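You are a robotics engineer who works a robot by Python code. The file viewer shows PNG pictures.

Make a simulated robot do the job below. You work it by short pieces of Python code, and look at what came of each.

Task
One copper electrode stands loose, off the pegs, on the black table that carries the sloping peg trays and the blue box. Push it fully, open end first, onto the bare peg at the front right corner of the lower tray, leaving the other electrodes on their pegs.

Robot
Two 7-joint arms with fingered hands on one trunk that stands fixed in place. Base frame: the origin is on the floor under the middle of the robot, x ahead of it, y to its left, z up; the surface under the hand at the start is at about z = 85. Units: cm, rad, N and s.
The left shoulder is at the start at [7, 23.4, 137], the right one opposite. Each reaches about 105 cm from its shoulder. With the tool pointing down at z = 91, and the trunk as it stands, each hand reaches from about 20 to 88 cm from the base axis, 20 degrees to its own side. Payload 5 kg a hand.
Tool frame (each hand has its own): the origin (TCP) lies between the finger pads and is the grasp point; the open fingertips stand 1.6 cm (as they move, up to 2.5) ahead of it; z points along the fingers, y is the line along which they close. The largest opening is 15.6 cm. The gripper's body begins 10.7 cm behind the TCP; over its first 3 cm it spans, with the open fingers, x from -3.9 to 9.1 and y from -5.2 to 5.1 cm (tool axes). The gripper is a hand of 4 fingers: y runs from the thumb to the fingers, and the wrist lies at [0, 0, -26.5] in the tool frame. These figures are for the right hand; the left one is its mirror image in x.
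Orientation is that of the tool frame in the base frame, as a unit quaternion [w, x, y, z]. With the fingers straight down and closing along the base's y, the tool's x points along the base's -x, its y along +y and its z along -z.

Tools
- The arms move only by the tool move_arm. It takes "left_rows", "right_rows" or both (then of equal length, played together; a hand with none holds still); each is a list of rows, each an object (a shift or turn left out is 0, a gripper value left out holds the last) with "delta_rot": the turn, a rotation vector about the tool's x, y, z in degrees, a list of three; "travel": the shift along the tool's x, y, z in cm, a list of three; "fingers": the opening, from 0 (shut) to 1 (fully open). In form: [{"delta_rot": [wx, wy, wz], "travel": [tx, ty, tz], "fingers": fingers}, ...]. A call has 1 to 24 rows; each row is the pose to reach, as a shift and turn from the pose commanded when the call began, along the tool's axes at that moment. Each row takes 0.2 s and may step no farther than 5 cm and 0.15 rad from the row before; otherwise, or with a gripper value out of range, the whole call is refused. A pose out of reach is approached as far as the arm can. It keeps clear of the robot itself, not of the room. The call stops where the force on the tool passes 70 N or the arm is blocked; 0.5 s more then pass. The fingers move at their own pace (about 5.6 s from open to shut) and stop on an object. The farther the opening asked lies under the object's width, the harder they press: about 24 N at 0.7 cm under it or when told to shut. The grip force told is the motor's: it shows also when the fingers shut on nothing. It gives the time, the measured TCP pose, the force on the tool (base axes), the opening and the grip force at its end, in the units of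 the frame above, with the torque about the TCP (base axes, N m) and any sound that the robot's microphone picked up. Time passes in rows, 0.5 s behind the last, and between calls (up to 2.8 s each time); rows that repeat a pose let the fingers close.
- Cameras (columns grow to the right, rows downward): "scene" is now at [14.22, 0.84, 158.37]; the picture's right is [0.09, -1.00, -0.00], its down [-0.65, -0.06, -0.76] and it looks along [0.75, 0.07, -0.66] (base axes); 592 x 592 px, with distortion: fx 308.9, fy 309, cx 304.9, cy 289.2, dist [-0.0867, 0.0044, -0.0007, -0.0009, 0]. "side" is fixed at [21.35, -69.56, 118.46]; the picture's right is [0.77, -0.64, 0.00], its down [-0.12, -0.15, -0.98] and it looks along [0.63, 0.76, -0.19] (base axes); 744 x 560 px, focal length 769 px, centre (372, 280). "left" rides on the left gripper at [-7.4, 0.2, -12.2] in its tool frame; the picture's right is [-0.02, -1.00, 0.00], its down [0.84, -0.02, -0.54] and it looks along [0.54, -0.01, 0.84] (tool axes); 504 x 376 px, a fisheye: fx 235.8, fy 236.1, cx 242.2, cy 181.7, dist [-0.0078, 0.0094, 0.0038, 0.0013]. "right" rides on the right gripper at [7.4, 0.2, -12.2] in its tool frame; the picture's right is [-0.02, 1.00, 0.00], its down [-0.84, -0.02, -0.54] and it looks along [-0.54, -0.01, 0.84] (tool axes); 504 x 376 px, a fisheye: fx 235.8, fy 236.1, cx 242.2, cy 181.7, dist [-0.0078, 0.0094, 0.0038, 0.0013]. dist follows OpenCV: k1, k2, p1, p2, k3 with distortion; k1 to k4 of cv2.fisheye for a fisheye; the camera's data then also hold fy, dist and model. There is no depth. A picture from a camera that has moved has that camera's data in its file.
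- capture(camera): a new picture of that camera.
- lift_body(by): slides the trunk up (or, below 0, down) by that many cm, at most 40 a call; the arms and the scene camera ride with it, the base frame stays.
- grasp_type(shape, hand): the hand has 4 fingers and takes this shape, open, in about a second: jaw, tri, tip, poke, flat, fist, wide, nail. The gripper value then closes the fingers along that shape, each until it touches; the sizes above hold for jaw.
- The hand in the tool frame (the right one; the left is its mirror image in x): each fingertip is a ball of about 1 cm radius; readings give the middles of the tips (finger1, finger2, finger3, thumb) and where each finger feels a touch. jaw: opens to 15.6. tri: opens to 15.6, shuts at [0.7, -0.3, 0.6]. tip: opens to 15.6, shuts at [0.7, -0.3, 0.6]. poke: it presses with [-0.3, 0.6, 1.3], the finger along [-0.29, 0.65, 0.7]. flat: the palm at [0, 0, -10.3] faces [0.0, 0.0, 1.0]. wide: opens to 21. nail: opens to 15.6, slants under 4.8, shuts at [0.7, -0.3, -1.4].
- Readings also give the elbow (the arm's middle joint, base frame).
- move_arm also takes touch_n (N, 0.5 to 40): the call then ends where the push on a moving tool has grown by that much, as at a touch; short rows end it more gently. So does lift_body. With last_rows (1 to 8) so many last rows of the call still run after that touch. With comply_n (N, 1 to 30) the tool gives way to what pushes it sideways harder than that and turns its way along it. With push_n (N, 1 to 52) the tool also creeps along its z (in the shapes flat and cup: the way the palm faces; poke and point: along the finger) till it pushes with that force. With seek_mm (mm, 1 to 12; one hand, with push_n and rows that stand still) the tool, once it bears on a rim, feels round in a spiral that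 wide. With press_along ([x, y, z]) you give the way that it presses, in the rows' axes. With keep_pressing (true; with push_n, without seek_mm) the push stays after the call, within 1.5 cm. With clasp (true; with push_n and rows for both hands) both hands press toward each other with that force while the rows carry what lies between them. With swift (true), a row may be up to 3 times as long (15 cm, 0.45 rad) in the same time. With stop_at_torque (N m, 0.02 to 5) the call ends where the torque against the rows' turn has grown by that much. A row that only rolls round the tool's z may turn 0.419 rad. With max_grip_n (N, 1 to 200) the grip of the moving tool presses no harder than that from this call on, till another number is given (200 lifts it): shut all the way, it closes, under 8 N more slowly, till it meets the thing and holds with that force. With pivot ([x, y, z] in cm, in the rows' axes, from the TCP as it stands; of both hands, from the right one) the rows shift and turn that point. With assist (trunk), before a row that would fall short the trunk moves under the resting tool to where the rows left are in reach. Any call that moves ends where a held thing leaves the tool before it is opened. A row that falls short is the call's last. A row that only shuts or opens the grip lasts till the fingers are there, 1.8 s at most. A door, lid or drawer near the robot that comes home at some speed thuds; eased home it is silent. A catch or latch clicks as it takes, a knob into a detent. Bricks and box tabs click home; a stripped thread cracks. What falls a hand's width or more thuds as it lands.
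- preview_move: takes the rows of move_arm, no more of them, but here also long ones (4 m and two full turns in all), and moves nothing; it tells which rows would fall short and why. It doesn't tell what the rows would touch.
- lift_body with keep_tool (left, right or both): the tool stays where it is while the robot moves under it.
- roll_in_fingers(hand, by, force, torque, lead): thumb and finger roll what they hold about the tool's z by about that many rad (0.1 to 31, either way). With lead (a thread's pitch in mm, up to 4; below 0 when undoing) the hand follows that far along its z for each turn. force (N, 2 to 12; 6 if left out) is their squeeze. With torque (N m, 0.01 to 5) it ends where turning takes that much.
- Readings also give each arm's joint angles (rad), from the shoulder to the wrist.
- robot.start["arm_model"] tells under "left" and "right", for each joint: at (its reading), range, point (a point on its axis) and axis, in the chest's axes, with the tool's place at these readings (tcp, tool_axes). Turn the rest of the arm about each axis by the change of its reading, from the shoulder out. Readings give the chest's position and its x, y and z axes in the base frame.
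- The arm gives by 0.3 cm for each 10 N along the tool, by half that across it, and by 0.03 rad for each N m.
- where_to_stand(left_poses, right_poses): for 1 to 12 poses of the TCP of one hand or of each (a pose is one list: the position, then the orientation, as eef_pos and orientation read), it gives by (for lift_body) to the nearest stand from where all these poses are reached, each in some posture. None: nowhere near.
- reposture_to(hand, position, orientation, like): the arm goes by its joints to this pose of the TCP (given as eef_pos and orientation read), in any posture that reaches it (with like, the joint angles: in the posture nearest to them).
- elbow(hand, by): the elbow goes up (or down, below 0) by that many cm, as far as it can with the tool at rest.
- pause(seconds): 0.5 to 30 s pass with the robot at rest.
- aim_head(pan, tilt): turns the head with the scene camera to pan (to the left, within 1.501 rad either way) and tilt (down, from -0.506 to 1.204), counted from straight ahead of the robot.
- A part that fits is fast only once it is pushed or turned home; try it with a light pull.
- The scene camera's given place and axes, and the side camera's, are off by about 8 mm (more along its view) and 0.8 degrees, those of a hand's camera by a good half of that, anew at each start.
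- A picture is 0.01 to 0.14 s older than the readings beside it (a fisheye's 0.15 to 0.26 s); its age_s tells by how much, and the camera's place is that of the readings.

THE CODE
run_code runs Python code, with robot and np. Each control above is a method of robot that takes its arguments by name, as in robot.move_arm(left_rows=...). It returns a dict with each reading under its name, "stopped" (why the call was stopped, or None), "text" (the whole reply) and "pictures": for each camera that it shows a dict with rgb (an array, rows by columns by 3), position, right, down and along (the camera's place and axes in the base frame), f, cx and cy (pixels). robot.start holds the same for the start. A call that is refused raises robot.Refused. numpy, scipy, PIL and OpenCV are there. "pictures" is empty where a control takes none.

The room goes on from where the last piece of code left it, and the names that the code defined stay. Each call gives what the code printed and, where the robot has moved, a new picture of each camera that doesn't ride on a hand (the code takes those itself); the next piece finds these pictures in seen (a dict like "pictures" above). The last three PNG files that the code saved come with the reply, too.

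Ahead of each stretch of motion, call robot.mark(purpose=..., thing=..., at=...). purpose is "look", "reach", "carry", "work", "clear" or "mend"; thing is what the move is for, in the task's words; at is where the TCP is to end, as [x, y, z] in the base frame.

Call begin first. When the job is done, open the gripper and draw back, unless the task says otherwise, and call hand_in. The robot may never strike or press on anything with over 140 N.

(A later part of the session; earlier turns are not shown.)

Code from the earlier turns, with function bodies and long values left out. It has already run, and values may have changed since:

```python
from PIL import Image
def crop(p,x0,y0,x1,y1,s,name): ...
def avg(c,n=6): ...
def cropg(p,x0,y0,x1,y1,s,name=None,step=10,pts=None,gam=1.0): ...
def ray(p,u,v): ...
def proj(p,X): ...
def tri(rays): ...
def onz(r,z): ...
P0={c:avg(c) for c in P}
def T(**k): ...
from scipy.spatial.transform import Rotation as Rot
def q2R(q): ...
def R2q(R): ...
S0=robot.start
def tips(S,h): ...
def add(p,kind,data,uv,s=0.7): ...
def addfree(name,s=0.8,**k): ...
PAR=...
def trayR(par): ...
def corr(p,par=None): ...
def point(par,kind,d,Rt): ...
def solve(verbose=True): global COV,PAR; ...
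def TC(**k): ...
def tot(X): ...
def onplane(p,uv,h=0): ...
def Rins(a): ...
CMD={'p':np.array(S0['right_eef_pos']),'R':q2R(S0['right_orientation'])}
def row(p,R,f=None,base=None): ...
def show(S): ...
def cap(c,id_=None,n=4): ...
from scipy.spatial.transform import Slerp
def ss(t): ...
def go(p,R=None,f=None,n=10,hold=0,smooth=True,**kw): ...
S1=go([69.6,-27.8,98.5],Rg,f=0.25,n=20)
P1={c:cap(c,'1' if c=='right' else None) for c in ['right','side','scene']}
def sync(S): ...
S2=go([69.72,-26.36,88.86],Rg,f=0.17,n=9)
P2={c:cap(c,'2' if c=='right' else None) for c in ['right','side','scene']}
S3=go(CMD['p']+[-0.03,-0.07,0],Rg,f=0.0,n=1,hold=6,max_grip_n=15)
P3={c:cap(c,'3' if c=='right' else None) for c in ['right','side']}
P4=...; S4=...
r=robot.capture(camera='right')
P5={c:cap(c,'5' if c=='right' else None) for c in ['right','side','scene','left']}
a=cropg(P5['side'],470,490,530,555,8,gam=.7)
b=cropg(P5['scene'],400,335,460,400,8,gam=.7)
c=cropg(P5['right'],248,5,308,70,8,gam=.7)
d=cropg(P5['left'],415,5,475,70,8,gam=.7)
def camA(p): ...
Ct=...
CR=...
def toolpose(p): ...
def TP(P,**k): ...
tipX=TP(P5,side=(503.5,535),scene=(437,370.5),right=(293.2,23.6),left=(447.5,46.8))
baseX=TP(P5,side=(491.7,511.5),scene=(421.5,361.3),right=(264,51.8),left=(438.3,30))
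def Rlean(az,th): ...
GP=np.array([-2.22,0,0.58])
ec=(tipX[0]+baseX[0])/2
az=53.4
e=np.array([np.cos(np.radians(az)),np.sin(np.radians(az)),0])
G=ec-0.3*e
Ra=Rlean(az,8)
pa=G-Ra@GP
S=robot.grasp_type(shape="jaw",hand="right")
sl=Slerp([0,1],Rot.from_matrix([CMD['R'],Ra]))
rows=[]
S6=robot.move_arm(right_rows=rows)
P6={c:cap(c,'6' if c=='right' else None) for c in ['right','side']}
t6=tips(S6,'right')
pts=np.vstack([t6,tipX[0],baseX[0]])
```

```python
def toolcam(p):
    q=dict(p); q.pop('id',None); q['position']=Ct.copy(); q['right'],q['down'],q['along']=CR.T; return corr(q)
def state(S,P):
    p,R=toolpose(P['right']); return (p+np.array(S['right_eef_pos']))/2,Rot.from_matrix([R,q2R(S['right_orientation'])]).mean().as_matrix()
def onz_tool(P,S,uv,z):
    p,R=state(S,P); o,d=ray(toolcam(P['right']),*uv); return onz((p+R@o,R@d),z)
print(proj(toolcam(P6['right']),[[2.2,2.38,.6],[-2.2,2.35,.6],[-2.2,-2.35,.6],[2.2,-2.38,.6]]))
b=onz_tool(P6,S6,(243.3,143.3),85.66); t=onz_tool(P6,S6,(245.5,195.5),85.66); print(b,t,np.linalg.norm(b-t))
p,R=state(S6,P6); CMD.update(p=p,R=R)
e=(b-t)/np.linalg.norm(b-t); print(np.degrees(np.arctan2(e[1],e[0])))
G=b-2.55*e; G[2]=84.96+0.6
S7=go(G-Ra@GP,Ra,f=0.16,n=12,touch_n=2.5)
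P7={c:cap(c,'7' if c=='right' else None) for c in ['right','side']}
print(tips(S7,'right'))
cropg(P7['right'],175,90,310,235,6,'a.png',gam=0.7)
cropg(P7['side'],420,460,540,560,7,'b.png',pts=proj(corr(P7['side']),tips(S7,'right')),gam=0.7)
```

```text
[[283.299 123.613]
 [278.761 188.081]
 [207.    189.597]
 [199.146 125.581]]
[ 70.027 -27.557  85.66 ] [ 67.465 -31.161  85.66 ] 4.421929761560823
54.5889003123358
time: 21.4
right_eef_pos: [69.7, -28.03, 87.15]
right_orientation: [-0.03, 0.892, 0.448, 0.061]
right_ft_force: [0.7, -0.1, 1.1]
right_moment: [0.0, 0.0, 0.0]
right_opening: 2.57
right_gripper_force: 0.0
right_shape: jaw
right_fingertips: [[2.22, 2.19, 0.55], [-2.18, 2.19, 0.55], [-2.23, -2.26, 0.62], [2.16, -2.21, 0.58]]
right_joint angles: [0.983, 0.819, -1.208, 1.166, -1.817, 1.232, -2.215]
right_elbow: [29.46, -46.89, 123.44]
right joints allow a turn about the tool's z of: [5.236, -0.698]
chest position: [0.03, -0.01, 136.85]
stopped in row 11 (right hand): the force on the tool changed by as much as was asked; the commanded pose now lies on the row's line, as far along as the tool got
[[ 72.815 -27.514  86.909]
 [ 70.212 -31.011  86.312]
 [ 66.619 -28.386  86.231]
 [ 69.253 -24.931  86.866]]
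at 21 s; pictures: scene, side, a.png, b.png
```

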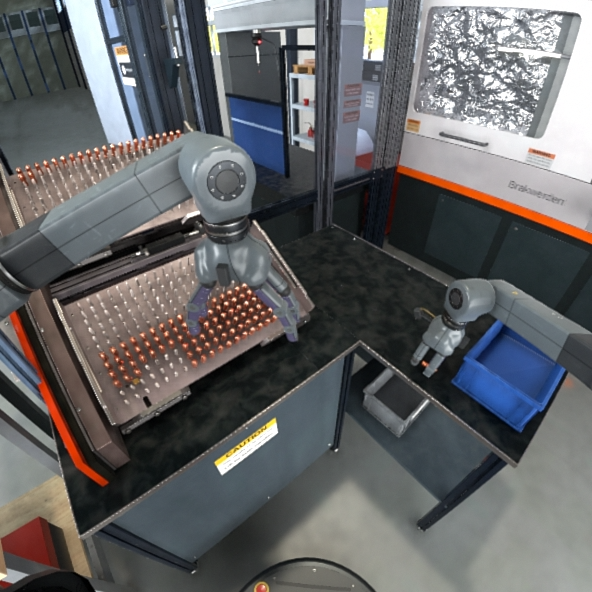

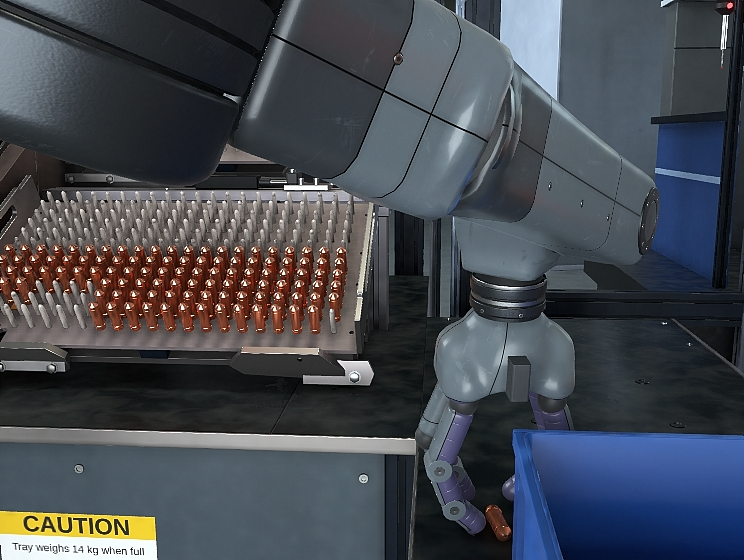

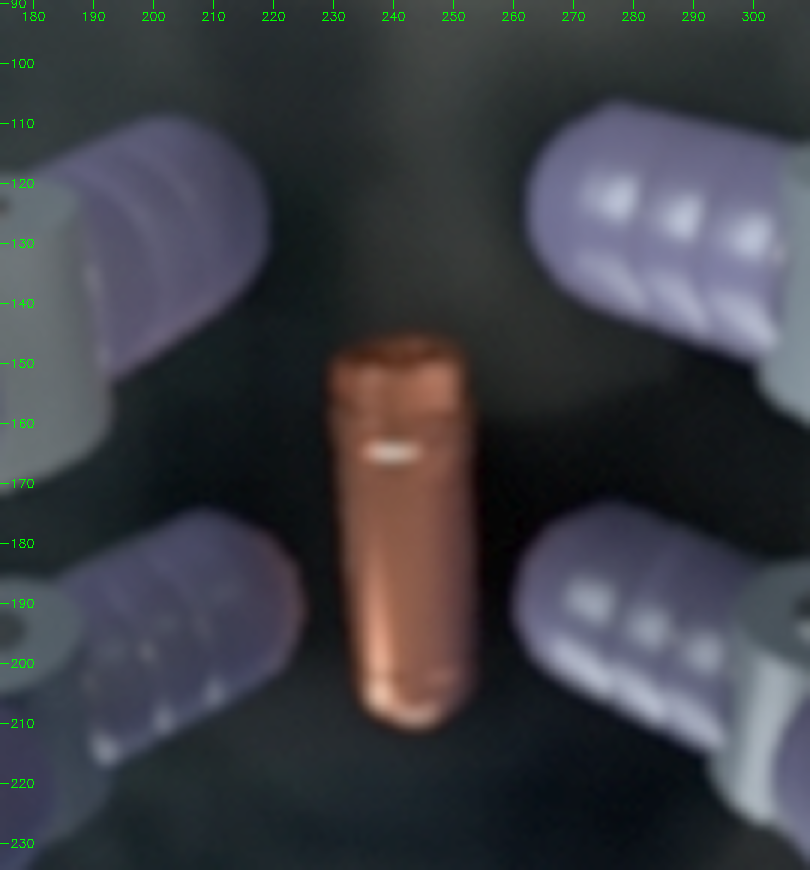

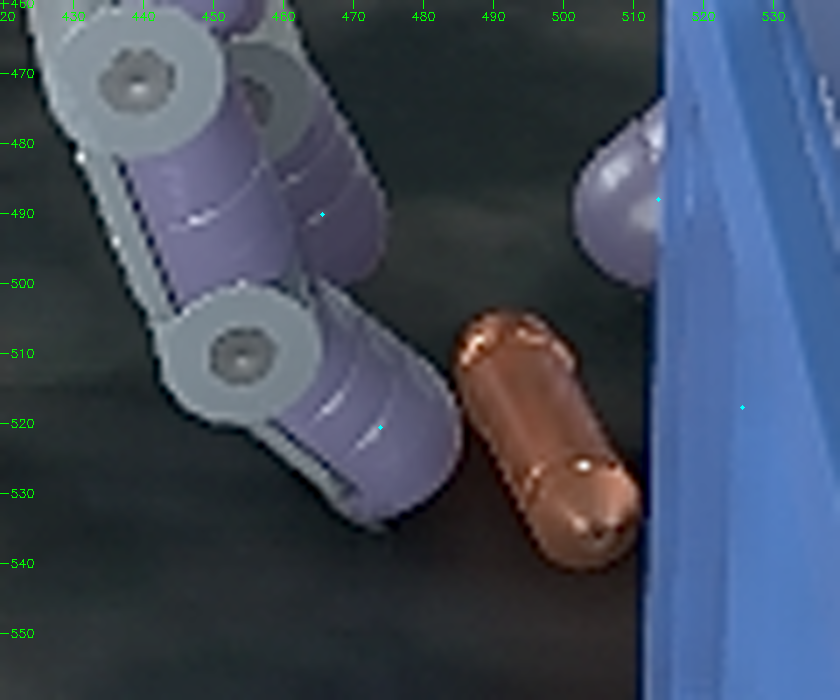

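```python
z0={'travel':[0,0,0],'delta_rot':[0,0,0]}
S8=robot.move_arm(right_rows=[dict(z0)]*3+[dict(z0,fingers=0.0)]*3,push_n=3,max_grip_n=5); show(S8)
P8={c:cap(c,'8' if c=='right' else None) for c in ['right','side']}
print(tips(S8,'right'))
cropg(P8['right'],175,90,310,235,6,'a.png',gam=0.7)
cropg(P8['side'],420,460,540,560,7,'b.png',pts=proj(corr(P8['side']),tips(S8,'right')),gam=0.7)
```

```text
time: 23.7
right_eef_pos: [69.53, -27.98, 87.02]
right_orientation: [-0.03, 0.891, 0.448, 0.061]
right_ft_force: [-0.1, 0.0, 3.3]
right_mean force: [-0.13, -0.29, 2.69]
right_moment: [-0.1, 0.03, 0.02]
right_opening: 0.45
right_gripper_force: 3.0
right_shape: jaw
right_fingertips: [[2.19, 0.61, 0.6], [-2.2, 1.32, 0.61], [-2.24, -1.3, 0.56], [2.19, -0.93, 0.65]]
right_touch: [-, [-2.42, 0.92, 1.17], [-2.36, -0.82, 1.12], -]
right_joint angles: [0.983, 0.815, -1.208, 1.162, -1.819, 1.232, -2.215]
right_elbow: [29.7, -46.74, 123.2]
right joints allow a turn about the tool's z of: [5.236, -0.698]
chest position: [-0.0, 0.01, 136.86]
[[ 71.363 -26.537  86.723]
 [ 69.34  -30.451  86.119]
 [ 67.209 -28.925  86.16 ]
 [ 70.131 -25.613  86.672]]
at 24 s; pictures: scene, side, a.png, b.png
```

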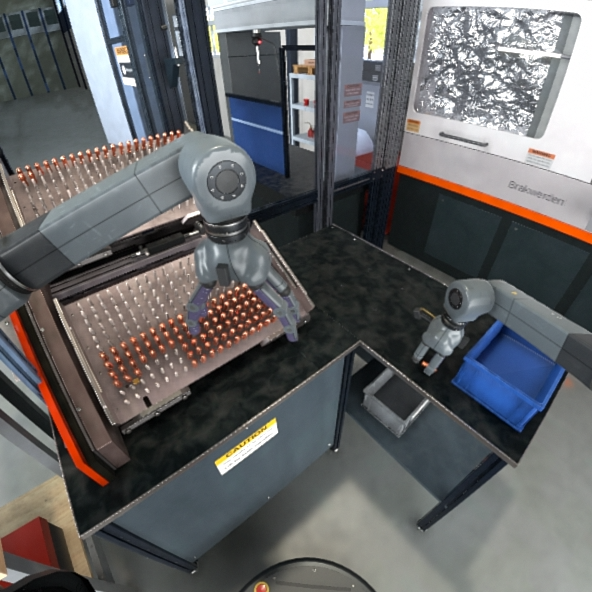

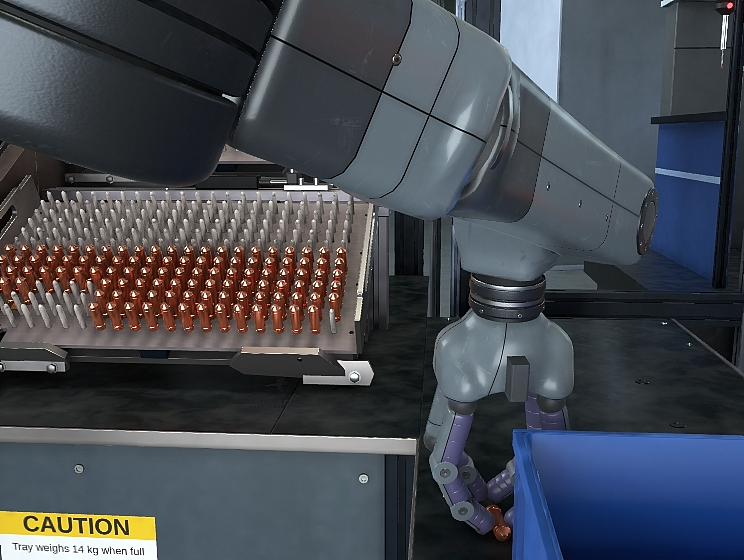

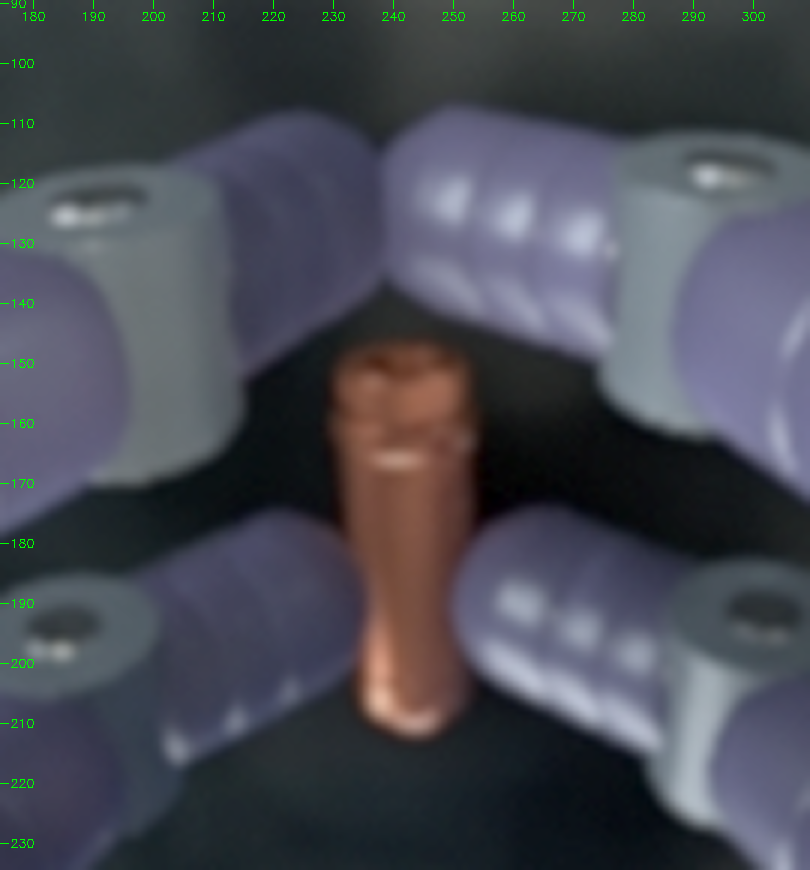

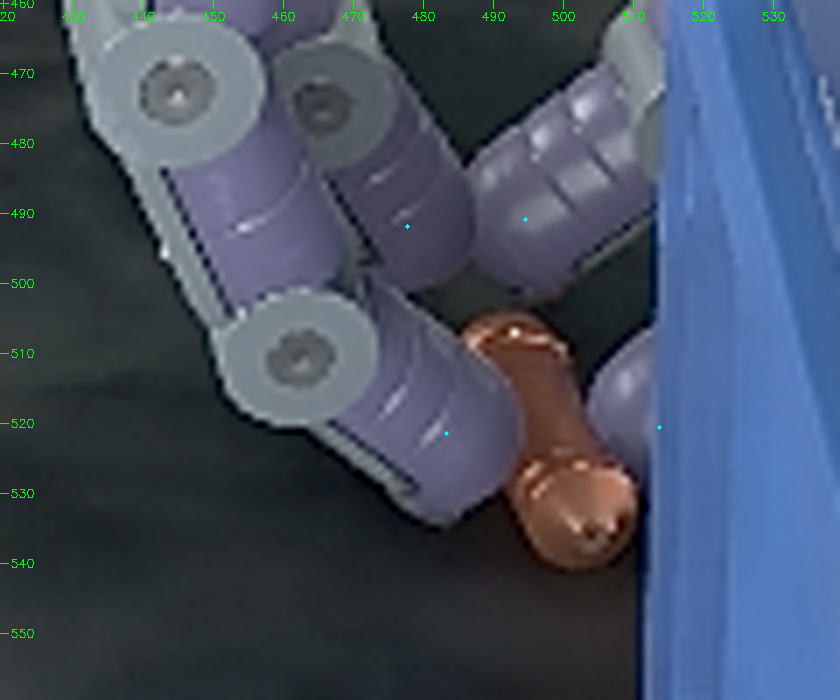

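```python
p,R=state(S8,P8); CMD.update(p=p,R=R)
S9=go(p+[0,0,0.8],R,n=4)
P9={c:cap(c,'9' if c=='right' else None) for c in ['right','side']}
print(tips(S9,'right'))
cropg(P9['right'],175,90,310,235,6,'a.png',gam=0.7)
cropg(P9['side'],420,460,540,560,7,'b.png',pts=proj(corr(P9['side']),tips(S9,'right')),gam=0.7)
```

```text
time: 25.0
right_eef_pos: [69.57, -27.91, 87.83]
right_orientation: [-0.032, 0.891, 0.449, 0.061]
right_ft_force: [0.2, -0.3, 0.5]
right_moment: [0.0, 0.01, -0.01]
right_opening: 0.35
right_gripper_force: 3.0
right_shape: jaw
right_fingertips: [[2.21, 0.72, 0.53], [-2.24, 1.05, 0.54], [-2.25, -0.97, 0.47], [2.2, -0.92, 0.48]]
right_joint angles: [0.99, 0.824, -1.206, 1.178, -1.815, 1.243, -2.208]
right_elbow: [29.42, -46.99, 123.33]
right joints allow a turn about the tool's z of: [5.236, -0.698]
chest position: [0.03, -0.01, 136.85]
[[ 71.494 -26.52   87.607]
 [ 69.137 -30.257  86.985]
 [ 67.502 -29.072  87.057]
 [ 70.166 -25.558  87.659]]
at 25 s; pictures: scene, side, a.png, b.png
```

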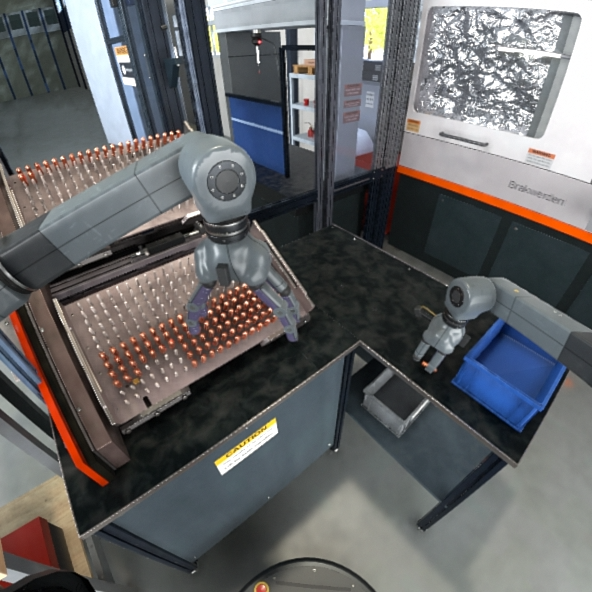

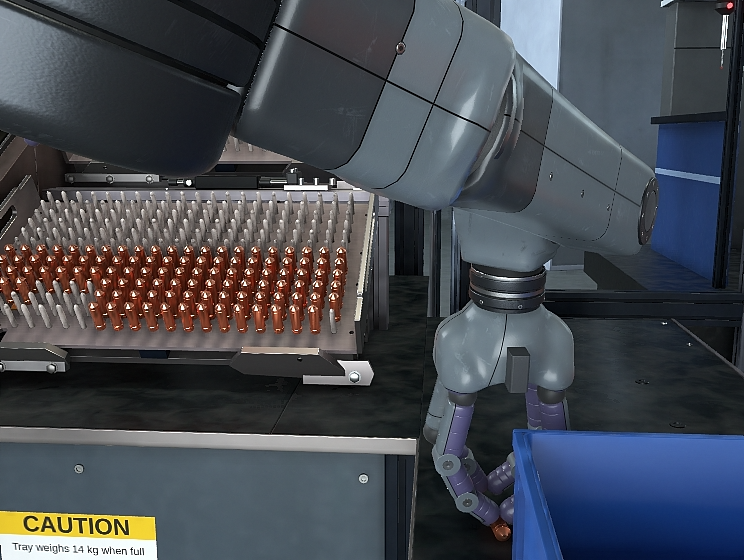

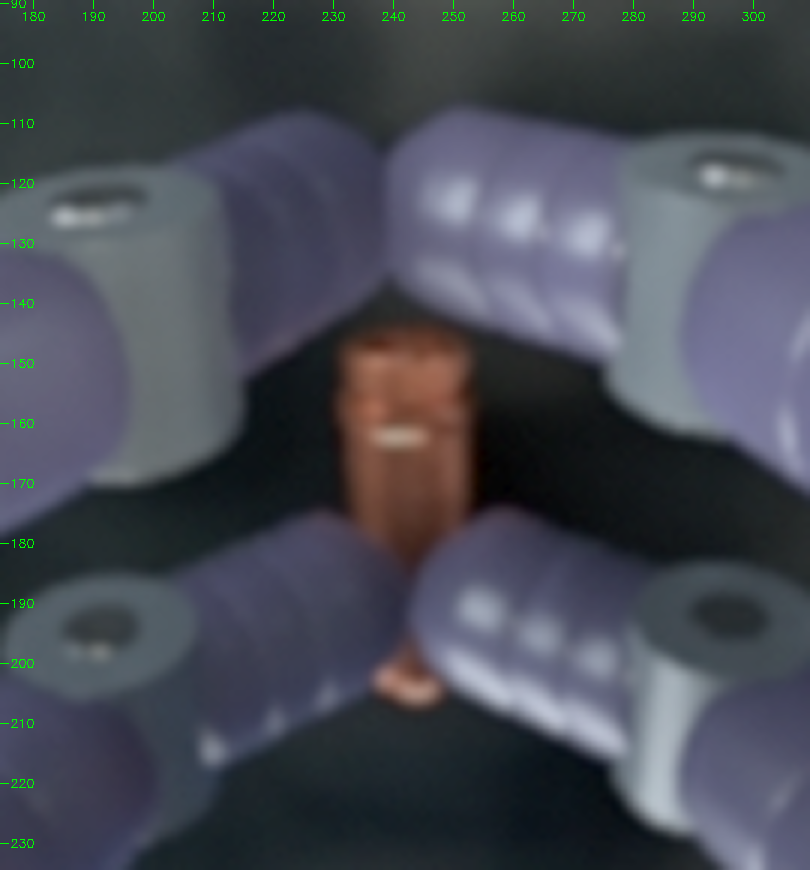

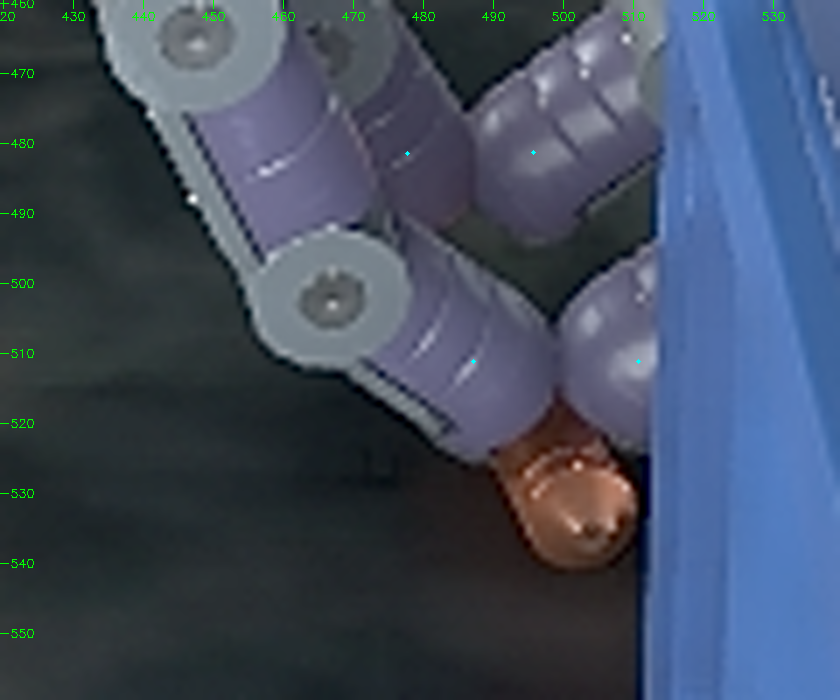

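```python
p,R=state(S9,P9); CMD.update(p=p,R=R)
Rb=Rlean(54.5,2)
G=b-2.5*e; G[2]=84.96+4.3
robot.mark(purpose="mend",thing="fallen copper electrode",at=[69.8,-27.8,84.8])
S=go(G-Rb@GP,Rb,f=0.2,n=4)
S=robot.grasp_type(shape="nail",hand="right"); show(S)
S10=go(CMD['p']-[0,0,1.0],Rb,f=0.16,n=8,hold=14)
P10={c:cap(c,'10' if c=='right' else None) for c in ['right','side']}
print(tips(S10,'right'))
cropg(P10['right'],130,70,350,260,5,'a.png',gam=0.7)
cropg(P10['side'],400,400,560,560,6,'b.png',pts=proj(corr(P10['side']),tips(S10,'right')),gam=0.7)
```

```text
time: 26.2
right_eef_pos: [69.56, -27.87, 89.83]
right_orientation: [-0.007, 0.89, 0.456, 0.018]
right_ft_force: [0.1, -0.1, 0.2]
right_moment: [-0.01, 0.0, 0.0]
right_opening: 2.95
right_gripper_force: 0.0
right_shape: jaw
right_fingertips: [[2.2, 2.5, 0.59], [-2.24, 2.52, 0.68], [-2.24, -2.49, 0.63], [2.25, -2.48, 0.71]]
right_joint angles: [1.059, 0.784, -1.237, 1.161, -1.864, 1.36, -2.18]
right_elbow: [31.25, -46.34, 124.68]
right joints allow a turn about the tool's z of: [5.236, -0.698]
chest position: [0.02, -0.02, 136.85]
time: 27.1
right_eef_pos: [69.61, -27.82, 89.86]
right_orientation: [-0.007, 0.89, 0.456, 0.018]
right_ft_force: [0.5, -0.2, -0.5]
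right_moment: [-0.04, -0.02, 0.0]
right_opening: 14.48
right_gripper_force: 0.1
right_shape: nail
right_fingertips: [[2.26, 8.67, 0.63], [-2.21, 8.63, 0.69], [-2.25, -8.74, 0.8], [2.21, -8.56, 0.68]]
right_joint angles: [1.059, 0.782, -1.236, 1.159, -1.866, 1.36, -2.18]
right_elbow: [31.08, -45.9, 124.66]
chest position: [0.03, 0.0, 136.86]
time: 33.9
right_eef_pos: [69.72, -27.78, 88.87]
right_orientation: [-0.007, 0.89, 0.456, 0.018]
right_ft_force: [0.4, -0.1, -0.4]
right_mean force: [0.0, -0.12, 0.1]
right_moment: [-0.01, 0.03, -0.01]
right_opening: 2.5
right_gripper_force: 0.1
right_shape: nail
right_fingertips: [[2.19, 2.18, -1.29], [-2.29, 2.14, -1.38], [-2.23, -2.19, -1.47], [2.19, -2.23, -1.43]]
right_joint angles: [1.049, 0.773, -1.241, 1.145, -1.868, 1.344, -2.185]
right_elbow: [31.3, -45.95, 124.4]
right joints allow a turn about the tool's z of: [5.236, -0.698]
chest position: [0.03, 0.0, 136.85]
[[ 72.734 -27.314  90.252]
 [ 70.085 -30.927  90.169]
 [ 66.603 -28.352  90.245]
 [ 69.152 -24.742  90.374]]
at 34 s; pictures: scene, side, a.png, b.png
```

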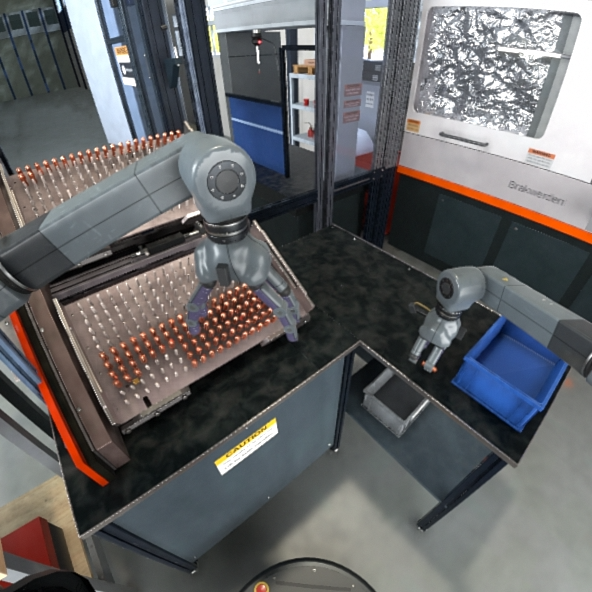

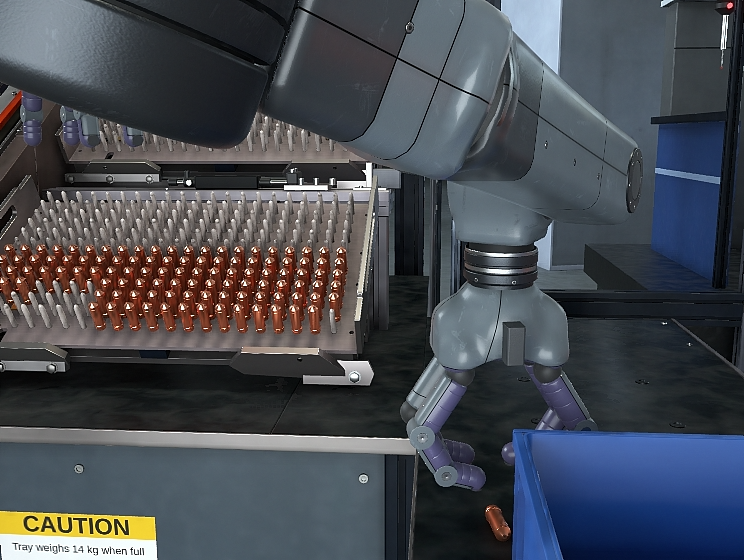

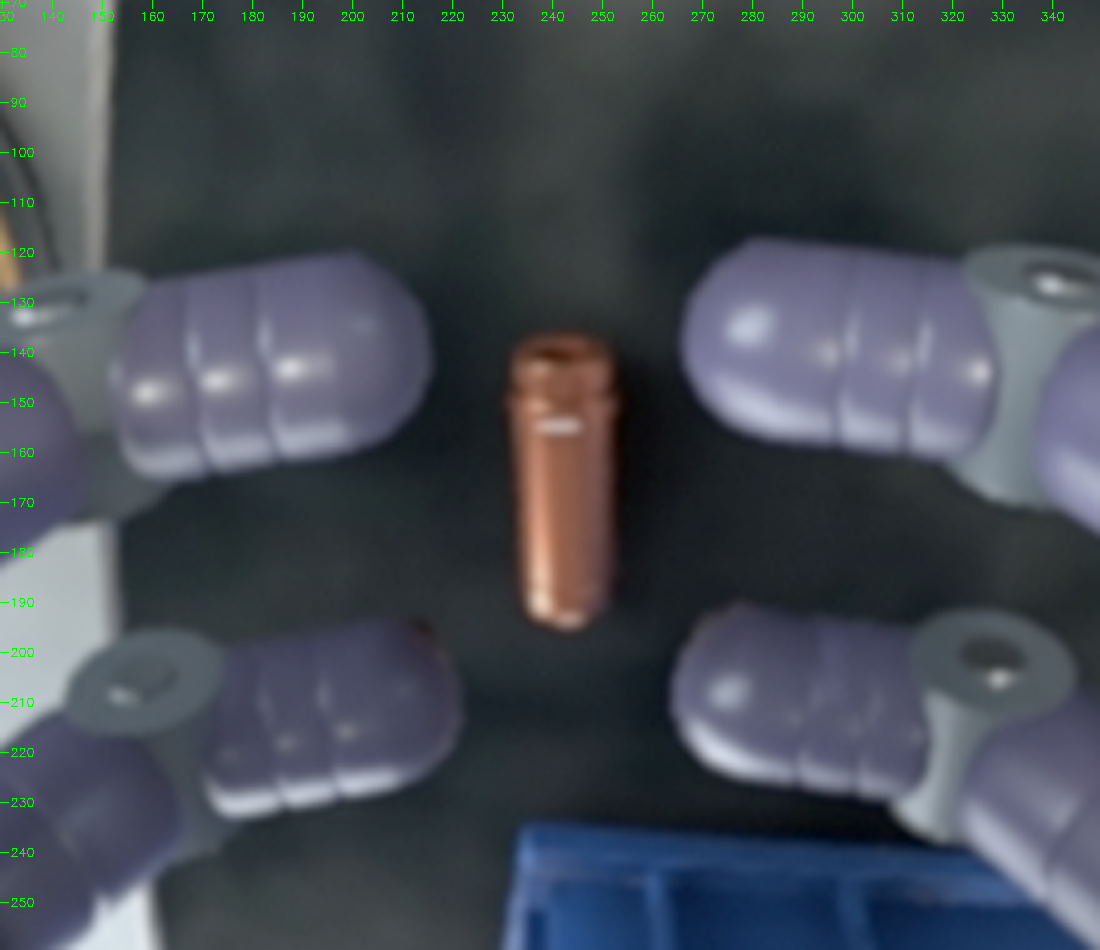

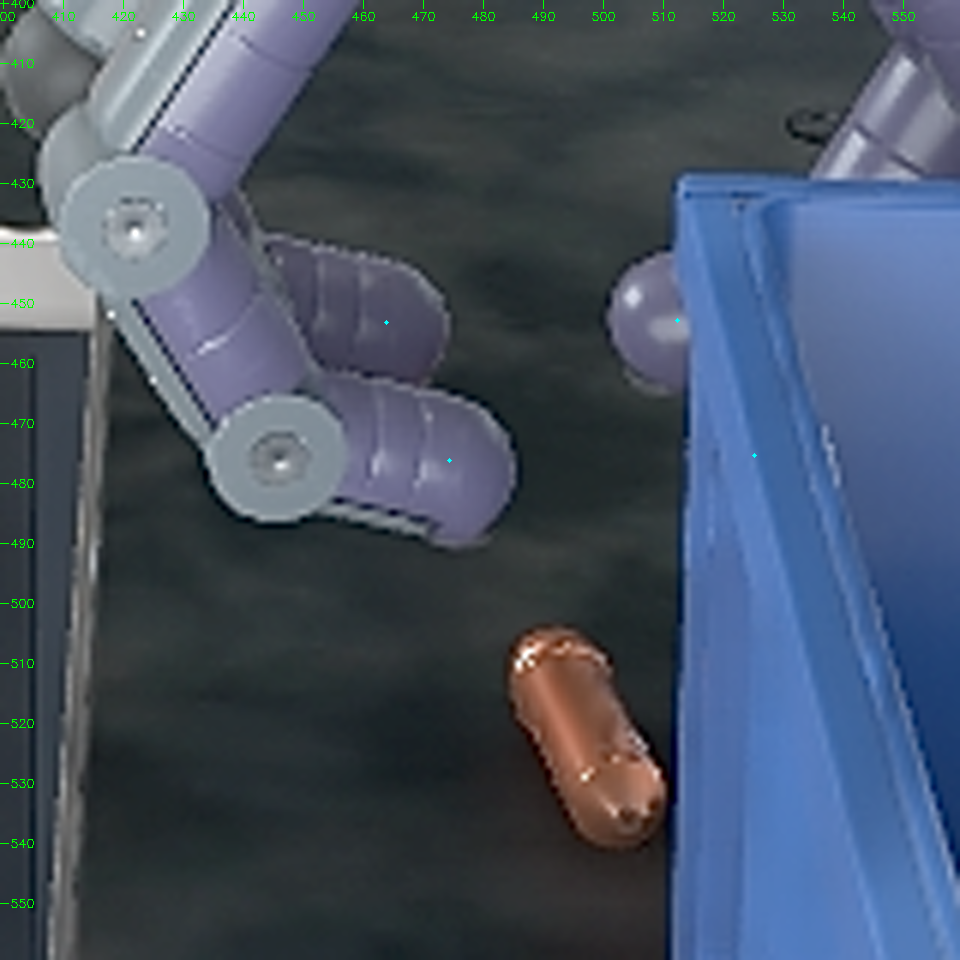

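```python
GN=np.array([-2.22,0,-1.4])
b=onz_tool(P10,S10,(242.2,140.3),85.66); t=onz_tool(P10,S10,(243.3,194),85.66); print(b,t,np.linalg.norm(b-t))
e=(b-t)/np.linalg.norm(b-t); print(np.degrees(np.arctan2(e[1],e[0])))
p,R=state(S10,P10); CMD.update(p=p,R=R)
G=b-2.4*e; G[2]=86.3
S=go(G-Rb@GN,Rb,n=6)
S11=robot.move_arm(right_rows=[dict(z0)]*4+[dict(z0,fingers=0.0)]*3,push_n=3,max_grip_n=5); show(S11)
P11={c:cap(c,'11' if c=='right' else None) for c in ['right','side']}
print(tips(S11,'right'))
cropg(P11['right'],160,100,330,260,6,'a.png',gam=0.7)
cropg(P11['side'],420,460,540,560,7,'b.png',pts=proj(corr(P11['side']),tips(S11,'right')),gam=0.7)
```

```text
[ 69.969 -27.567  85.66 ] [ 67.342 -31.197  85.66 ] 4.480391052237997
54.1041556195798
time: 35.4
right_eef_pos: [69.6, -27.75, 84.99]
right_orientation: [-0.009, 0.889, 0.457, 0.014]
right_ft_force: [0.1, -1.3, 0.1]
right_moment: [0.02, -0.01, -0.01]
right_opening: 2.5
right_gripper_force: 0.1
right_shape: nail
right_fingertips: [[2.19, 2.18, -1.29], [-2.29, 2.14, -1.38], [-2.23, -2.19, -1.47], [2.19, -2.23, -1.43]]
right_joint angles: [1.016, 0.726, -1.255, 1.061, -1.876, 1.293, -2.215]
right_elbow: [31.43, -44.35, 123.08]
right joints allow a turn about the tool's z of: [5.236, -0.698]
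chest position: [0.01, -0.02, 136.86]
time: 38.6
right_eef_pos: [69.82, -27.57, 84.49]
right_orientation: [-0.009, 0.889, 0.457, 0.014]
right_ft_force: [0.1, -0.7, 2.4]
right_mean force: [0.28, -0.08, 1.79]
right_moment: [-0.05, 0.04, 0.0]
right_opening: 0.47
right_gripper_force: 2.8
right_shape: nail
right_fingertips: [[2.24, 0.6, -1.4], [-2.22, 1.34, -1.52], [-2.17, -1.52, -1.52], [2.24, -1.06, -1.39]]
right_touch: [-, [-2.25, 0.93, -1.17], [-2.17, -1.02, -1.12], -]
right_joint angles: [1.012, 0.719, -1.257, 1.047, -1.878, 1.286, -2.22]
right_elbow: [31.59, -44.41, 122.68]
right joints allow a turn about the tool's z of: [5.236, -0.698]
chest position: [-0.01, 0.01, 136.86]
[[ 71.588 -26.139  85.962]
 [ 69.593 -30.198  85.931]
 [ 67.296 -28.493  85.942]
 [ 70.238 -25.173  85.957]]
at 39 s; pictures: scene, side, a.png, b.png
```

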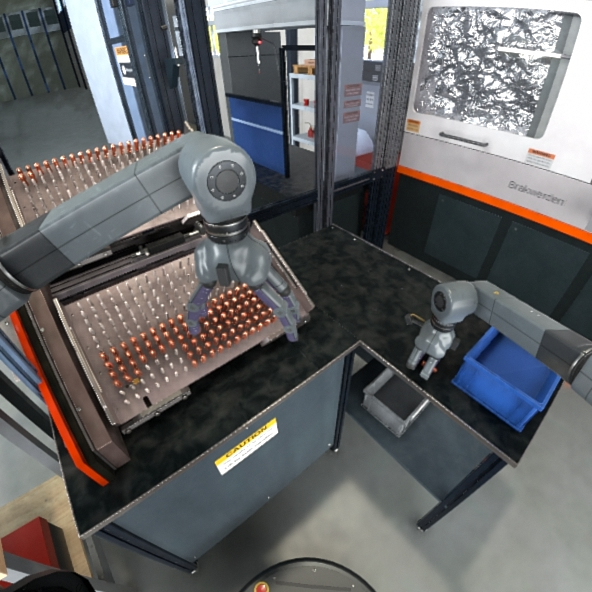

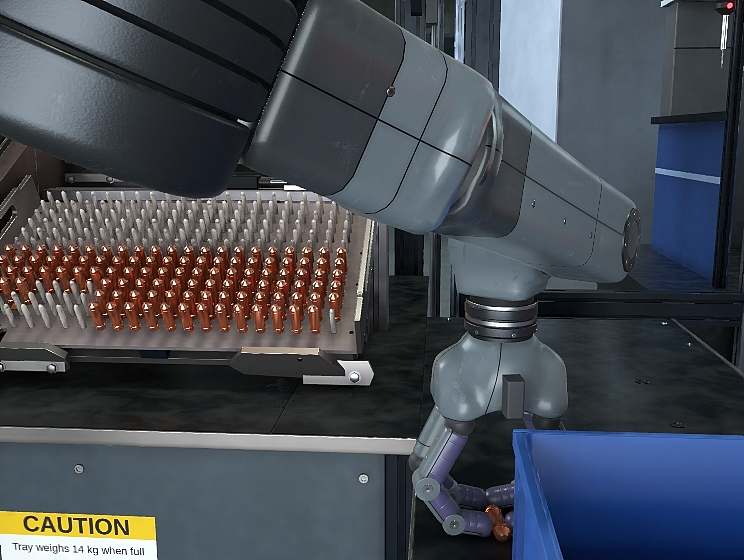

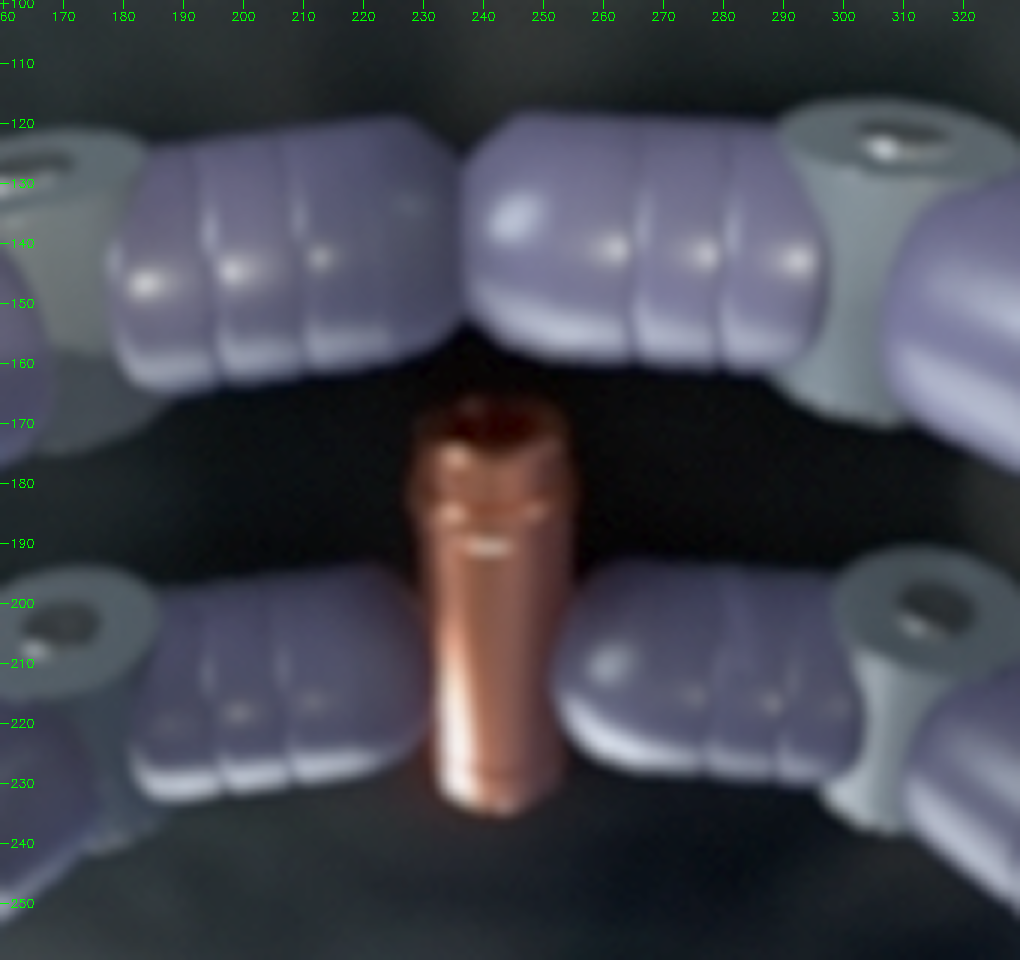

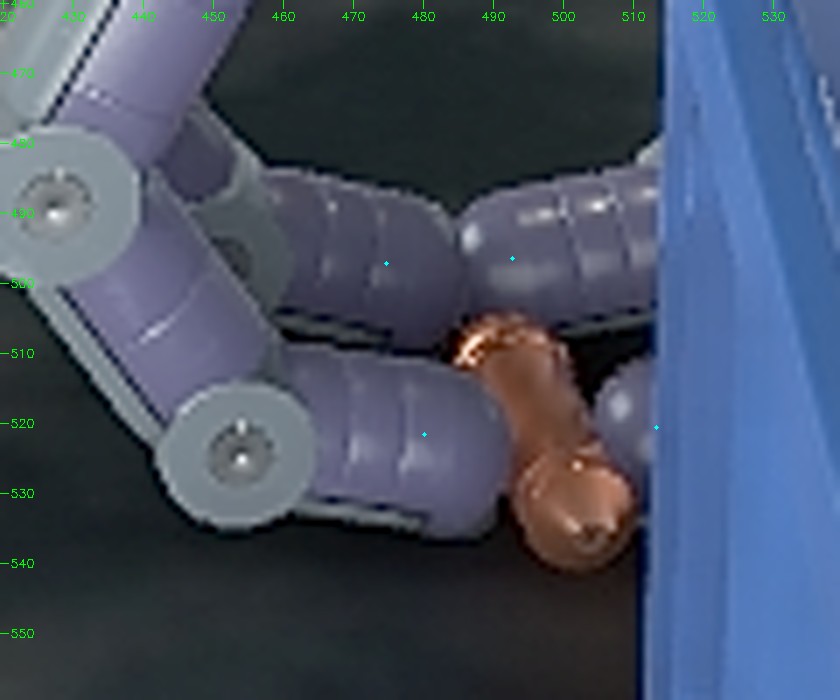

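```python
p,R=state(S11,P11); CMD.update(p=p,R=R)
S12=go(p+[0,0,1.2],R,f=0.0,n=2,smooth=False)
P12={c:cap(c,'12' if c=='right' else None) for c in ['right','side']}
print(tips(S12,'right'))
cropg(P12['right'],160,100,330,260,6,'a.png',gam=0.7)
cropg(P12['side'],420,460,540,560,7,'b.png',pts=proj(corr(P12['side']),tips(S12,'right')),gam=0.7)
```

```text
time: 39.4
right_eef_pos: [69.59, -27.79, 85.49]
right_orientation: [-0.009, 0.889, 0.457, 0.014]
right_ft_force: [0.0, -1.0, -1.6]
right_moment: [0.01, -0.04, 0.02]
right_opening: 0.41
right_gripper_force: 5.2
right_shape: nail
right_fingertips: [[2.24, 0.6, -1.4], [-2.22, 1.34, -1.52], [-2.17, -1.52, -1.52], [2.24, -1.06, -1.39]]
right_touch: [-, [-2.2, 0.58, -1.39], [-2.18, -0.81, -1.26], -]
right_joint angles: [1.021, 0.737, -1.253, 1.077, -1.874, 1.302, -2.21]
right_elbow: [31.4, -44.83, 123.01]
right joints allow a turn about the tool's z of: [5.236, -0.698]
chest position: [0.01, 0.01, 136.85]
[[ 71.358 -26.359  86.962]
 [ 69.363 -30.418  86.931]
 [ 67.066 -28.713  86.942]
 [ 70.008 -25.393  86.957]]
at 39 s; pictures: scene, side, a.png, b.png
```

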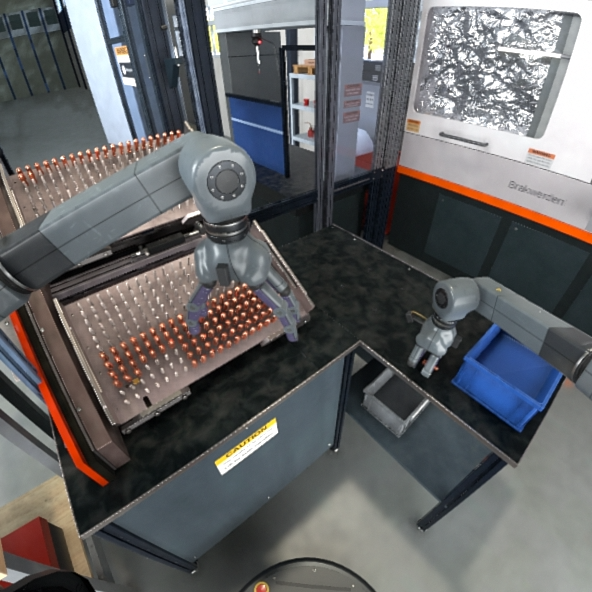

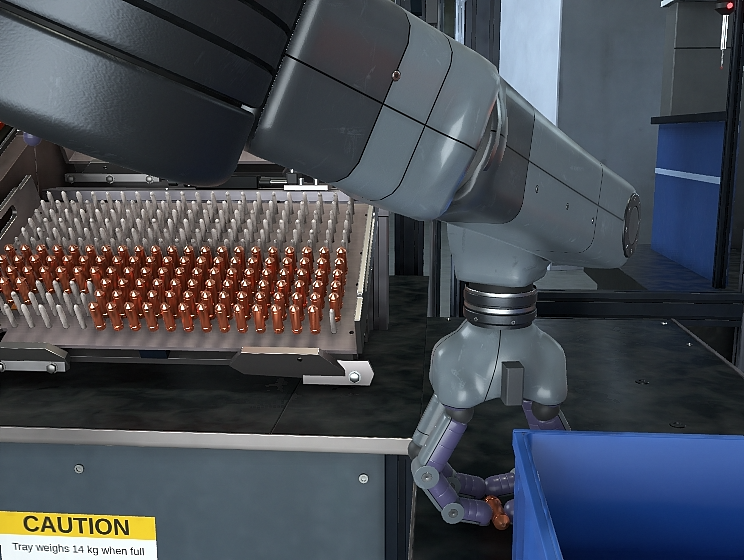

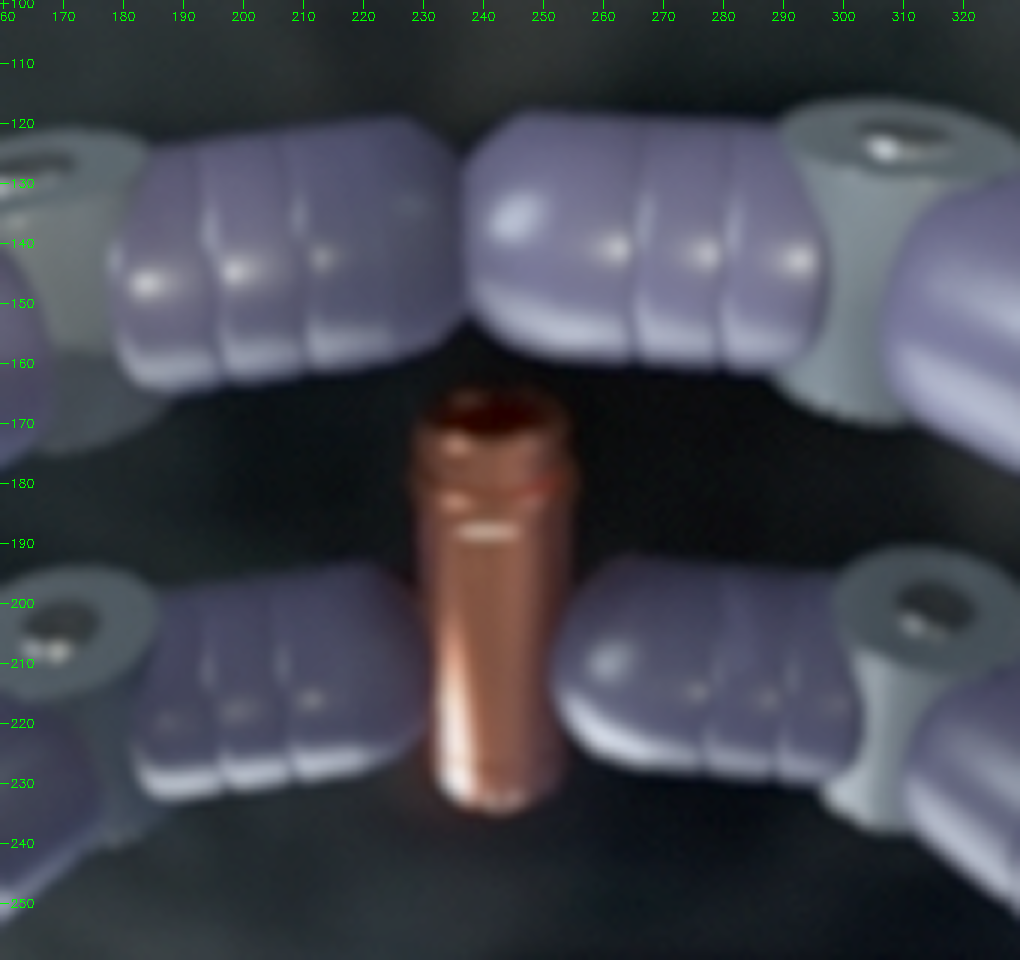

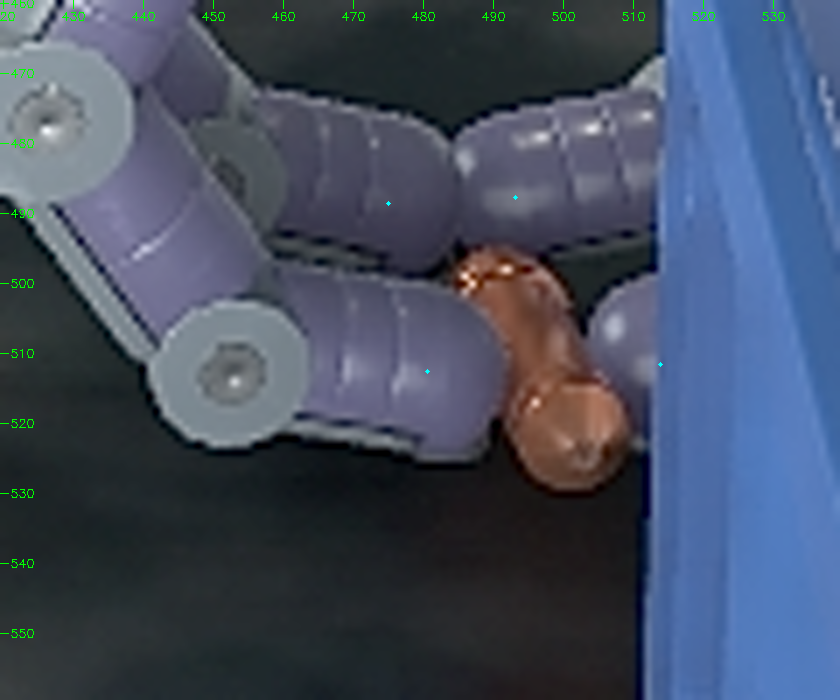

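```python
p,R=state(S12,P12); CMD.update(p=p,R=R)
def Rside(beta,tilt):
    u_,v_,n_=trayR(PAR).T; b_=np.radians(beta); t_=np.radians(tilt)
    w=-np.cos(b_)*u_-np.sin(b_)*v_
    z=-(np.cos(t_)*w+np.sin(t_)*n_); x=np.cos(t_)*n_-np.sin(t_)*w
    return np.stack([x,np.cross(z,x),z],1)
AM=robot.start['arm_model']
def fk(h,q,chest=np.array([0,0,136.9])):
    m=AM[h]; Rr=np.eye(3); tt=np.zeros(3); pts=[]
    for i in range(7):
        a=np.array(m['axis'][i]); pt=np.array(m['point'][i]); pts.append(Rr@pt+tt+chest)
        Ri_=Rot.from_rotvec(a/np.linalg.norm(a)*(q[i]-m['at'][i])).as_matrix()
        tt=Rr@(pt-Ri_@pt)+tt; Rr=Rr@Ri_
    return Rr@np.array(m['tcp'])+tt+chest,Rr@np.array(m['tool_axes']).T,np.array(pts)
print(fk('right',S12['right_joint angles']))
G2=np.array([74.5,-24,86.0]); Rc=Rlean(85,2); Rd=Rlean(-95,2)
n_=trayR(PAR)[:,2]
for beta in (15,30):
    Rs=Rside(beta,5); ps=PAR['O']+5.8*n_-Rs@GN
    print(beta,ps,'wrist',ps-26.5*Rs[:,2],tot(ps-26.5*Rs[:,2]),np.linalg.norm(ps-26.5*Rs[:,2]-[7,-23.4,137]))
    print(robot.where_to_stand(right_poses=[list(map(float,ps))+R2q(Rs)])['text'])
    rows=[row(G2-Rc@GN,Rc),row(G2+[0,0,2],Rlean(-5,2))]
    print(robot.preview_move(right_rows=rows+[row(G2-Rd@GN,Rd),row(G2-Rd@GN+[0,0,12],Rd),row(ps+5*n_,Rs),row(ps,Rs)])['text'])
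```

```text
(array([ 69.567, -27.824,  85.535]), array([[ 0.582,  0.813,  0.017],
       [ 0.813, -0.582,  0.026],
       [ 0.031, -0.002, -1.   ]]), array([[  6.98 , -15.69 , 136.91 ],
       [  6.98 , -23.35 , 136.91 ],
       [ 13.63 , -30.44 , 132.831],
       [ 31.489, -44.654, 123.099],
       [ 44.684, -43.629, 118.815],
       [ 69.125, -28.525, 111.982],
       [ 69.217, -28.379, 106.485]]))
15 [80.842  8.208 99.313] wrist [57.779 21.188 97.941] [-23.966  -6.422  10.199] 78.05244249093356
by: -10.0
right hand would fall short: row 5, 6 (row 5: the arm would meet the other arm; short by 9.9 cm and 0.611 rad; the last pose is in reach with the trunk moved by -5.0 cm; with assist the robot looks for a place from which the rows are in reach)
right fingertips at the last pose, as now bent (base frame): [[78.6, 7.7, 100.8], [79.4, 8.8, 96.5], [80.5, 11.1, 97.9], [79.2, 8.9, 101.5]]
30 [80.964  8.556 99.502] wrist [55.861 15.749 94.993] [-21.487 -12.406  10.199] 75.39607378607057
by: -60.0
right hand would fall short: row 5, 6 (row 5: the arm would meet the other arm; short by 13.3 cm and 0.908 rad; another posture of the arm reaches the last pose; with assist the robot looks for a place from which the rows are in reach)
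right fingertips at the last pose, as now bent (base frame): [[78.7, 7.7, 100.9], [79.7, 8.6, 96.6], [80.2, 11.2, 97.8], [79.0, 9.1, 101.5]]
at 39 s; pictures: scene, side
```

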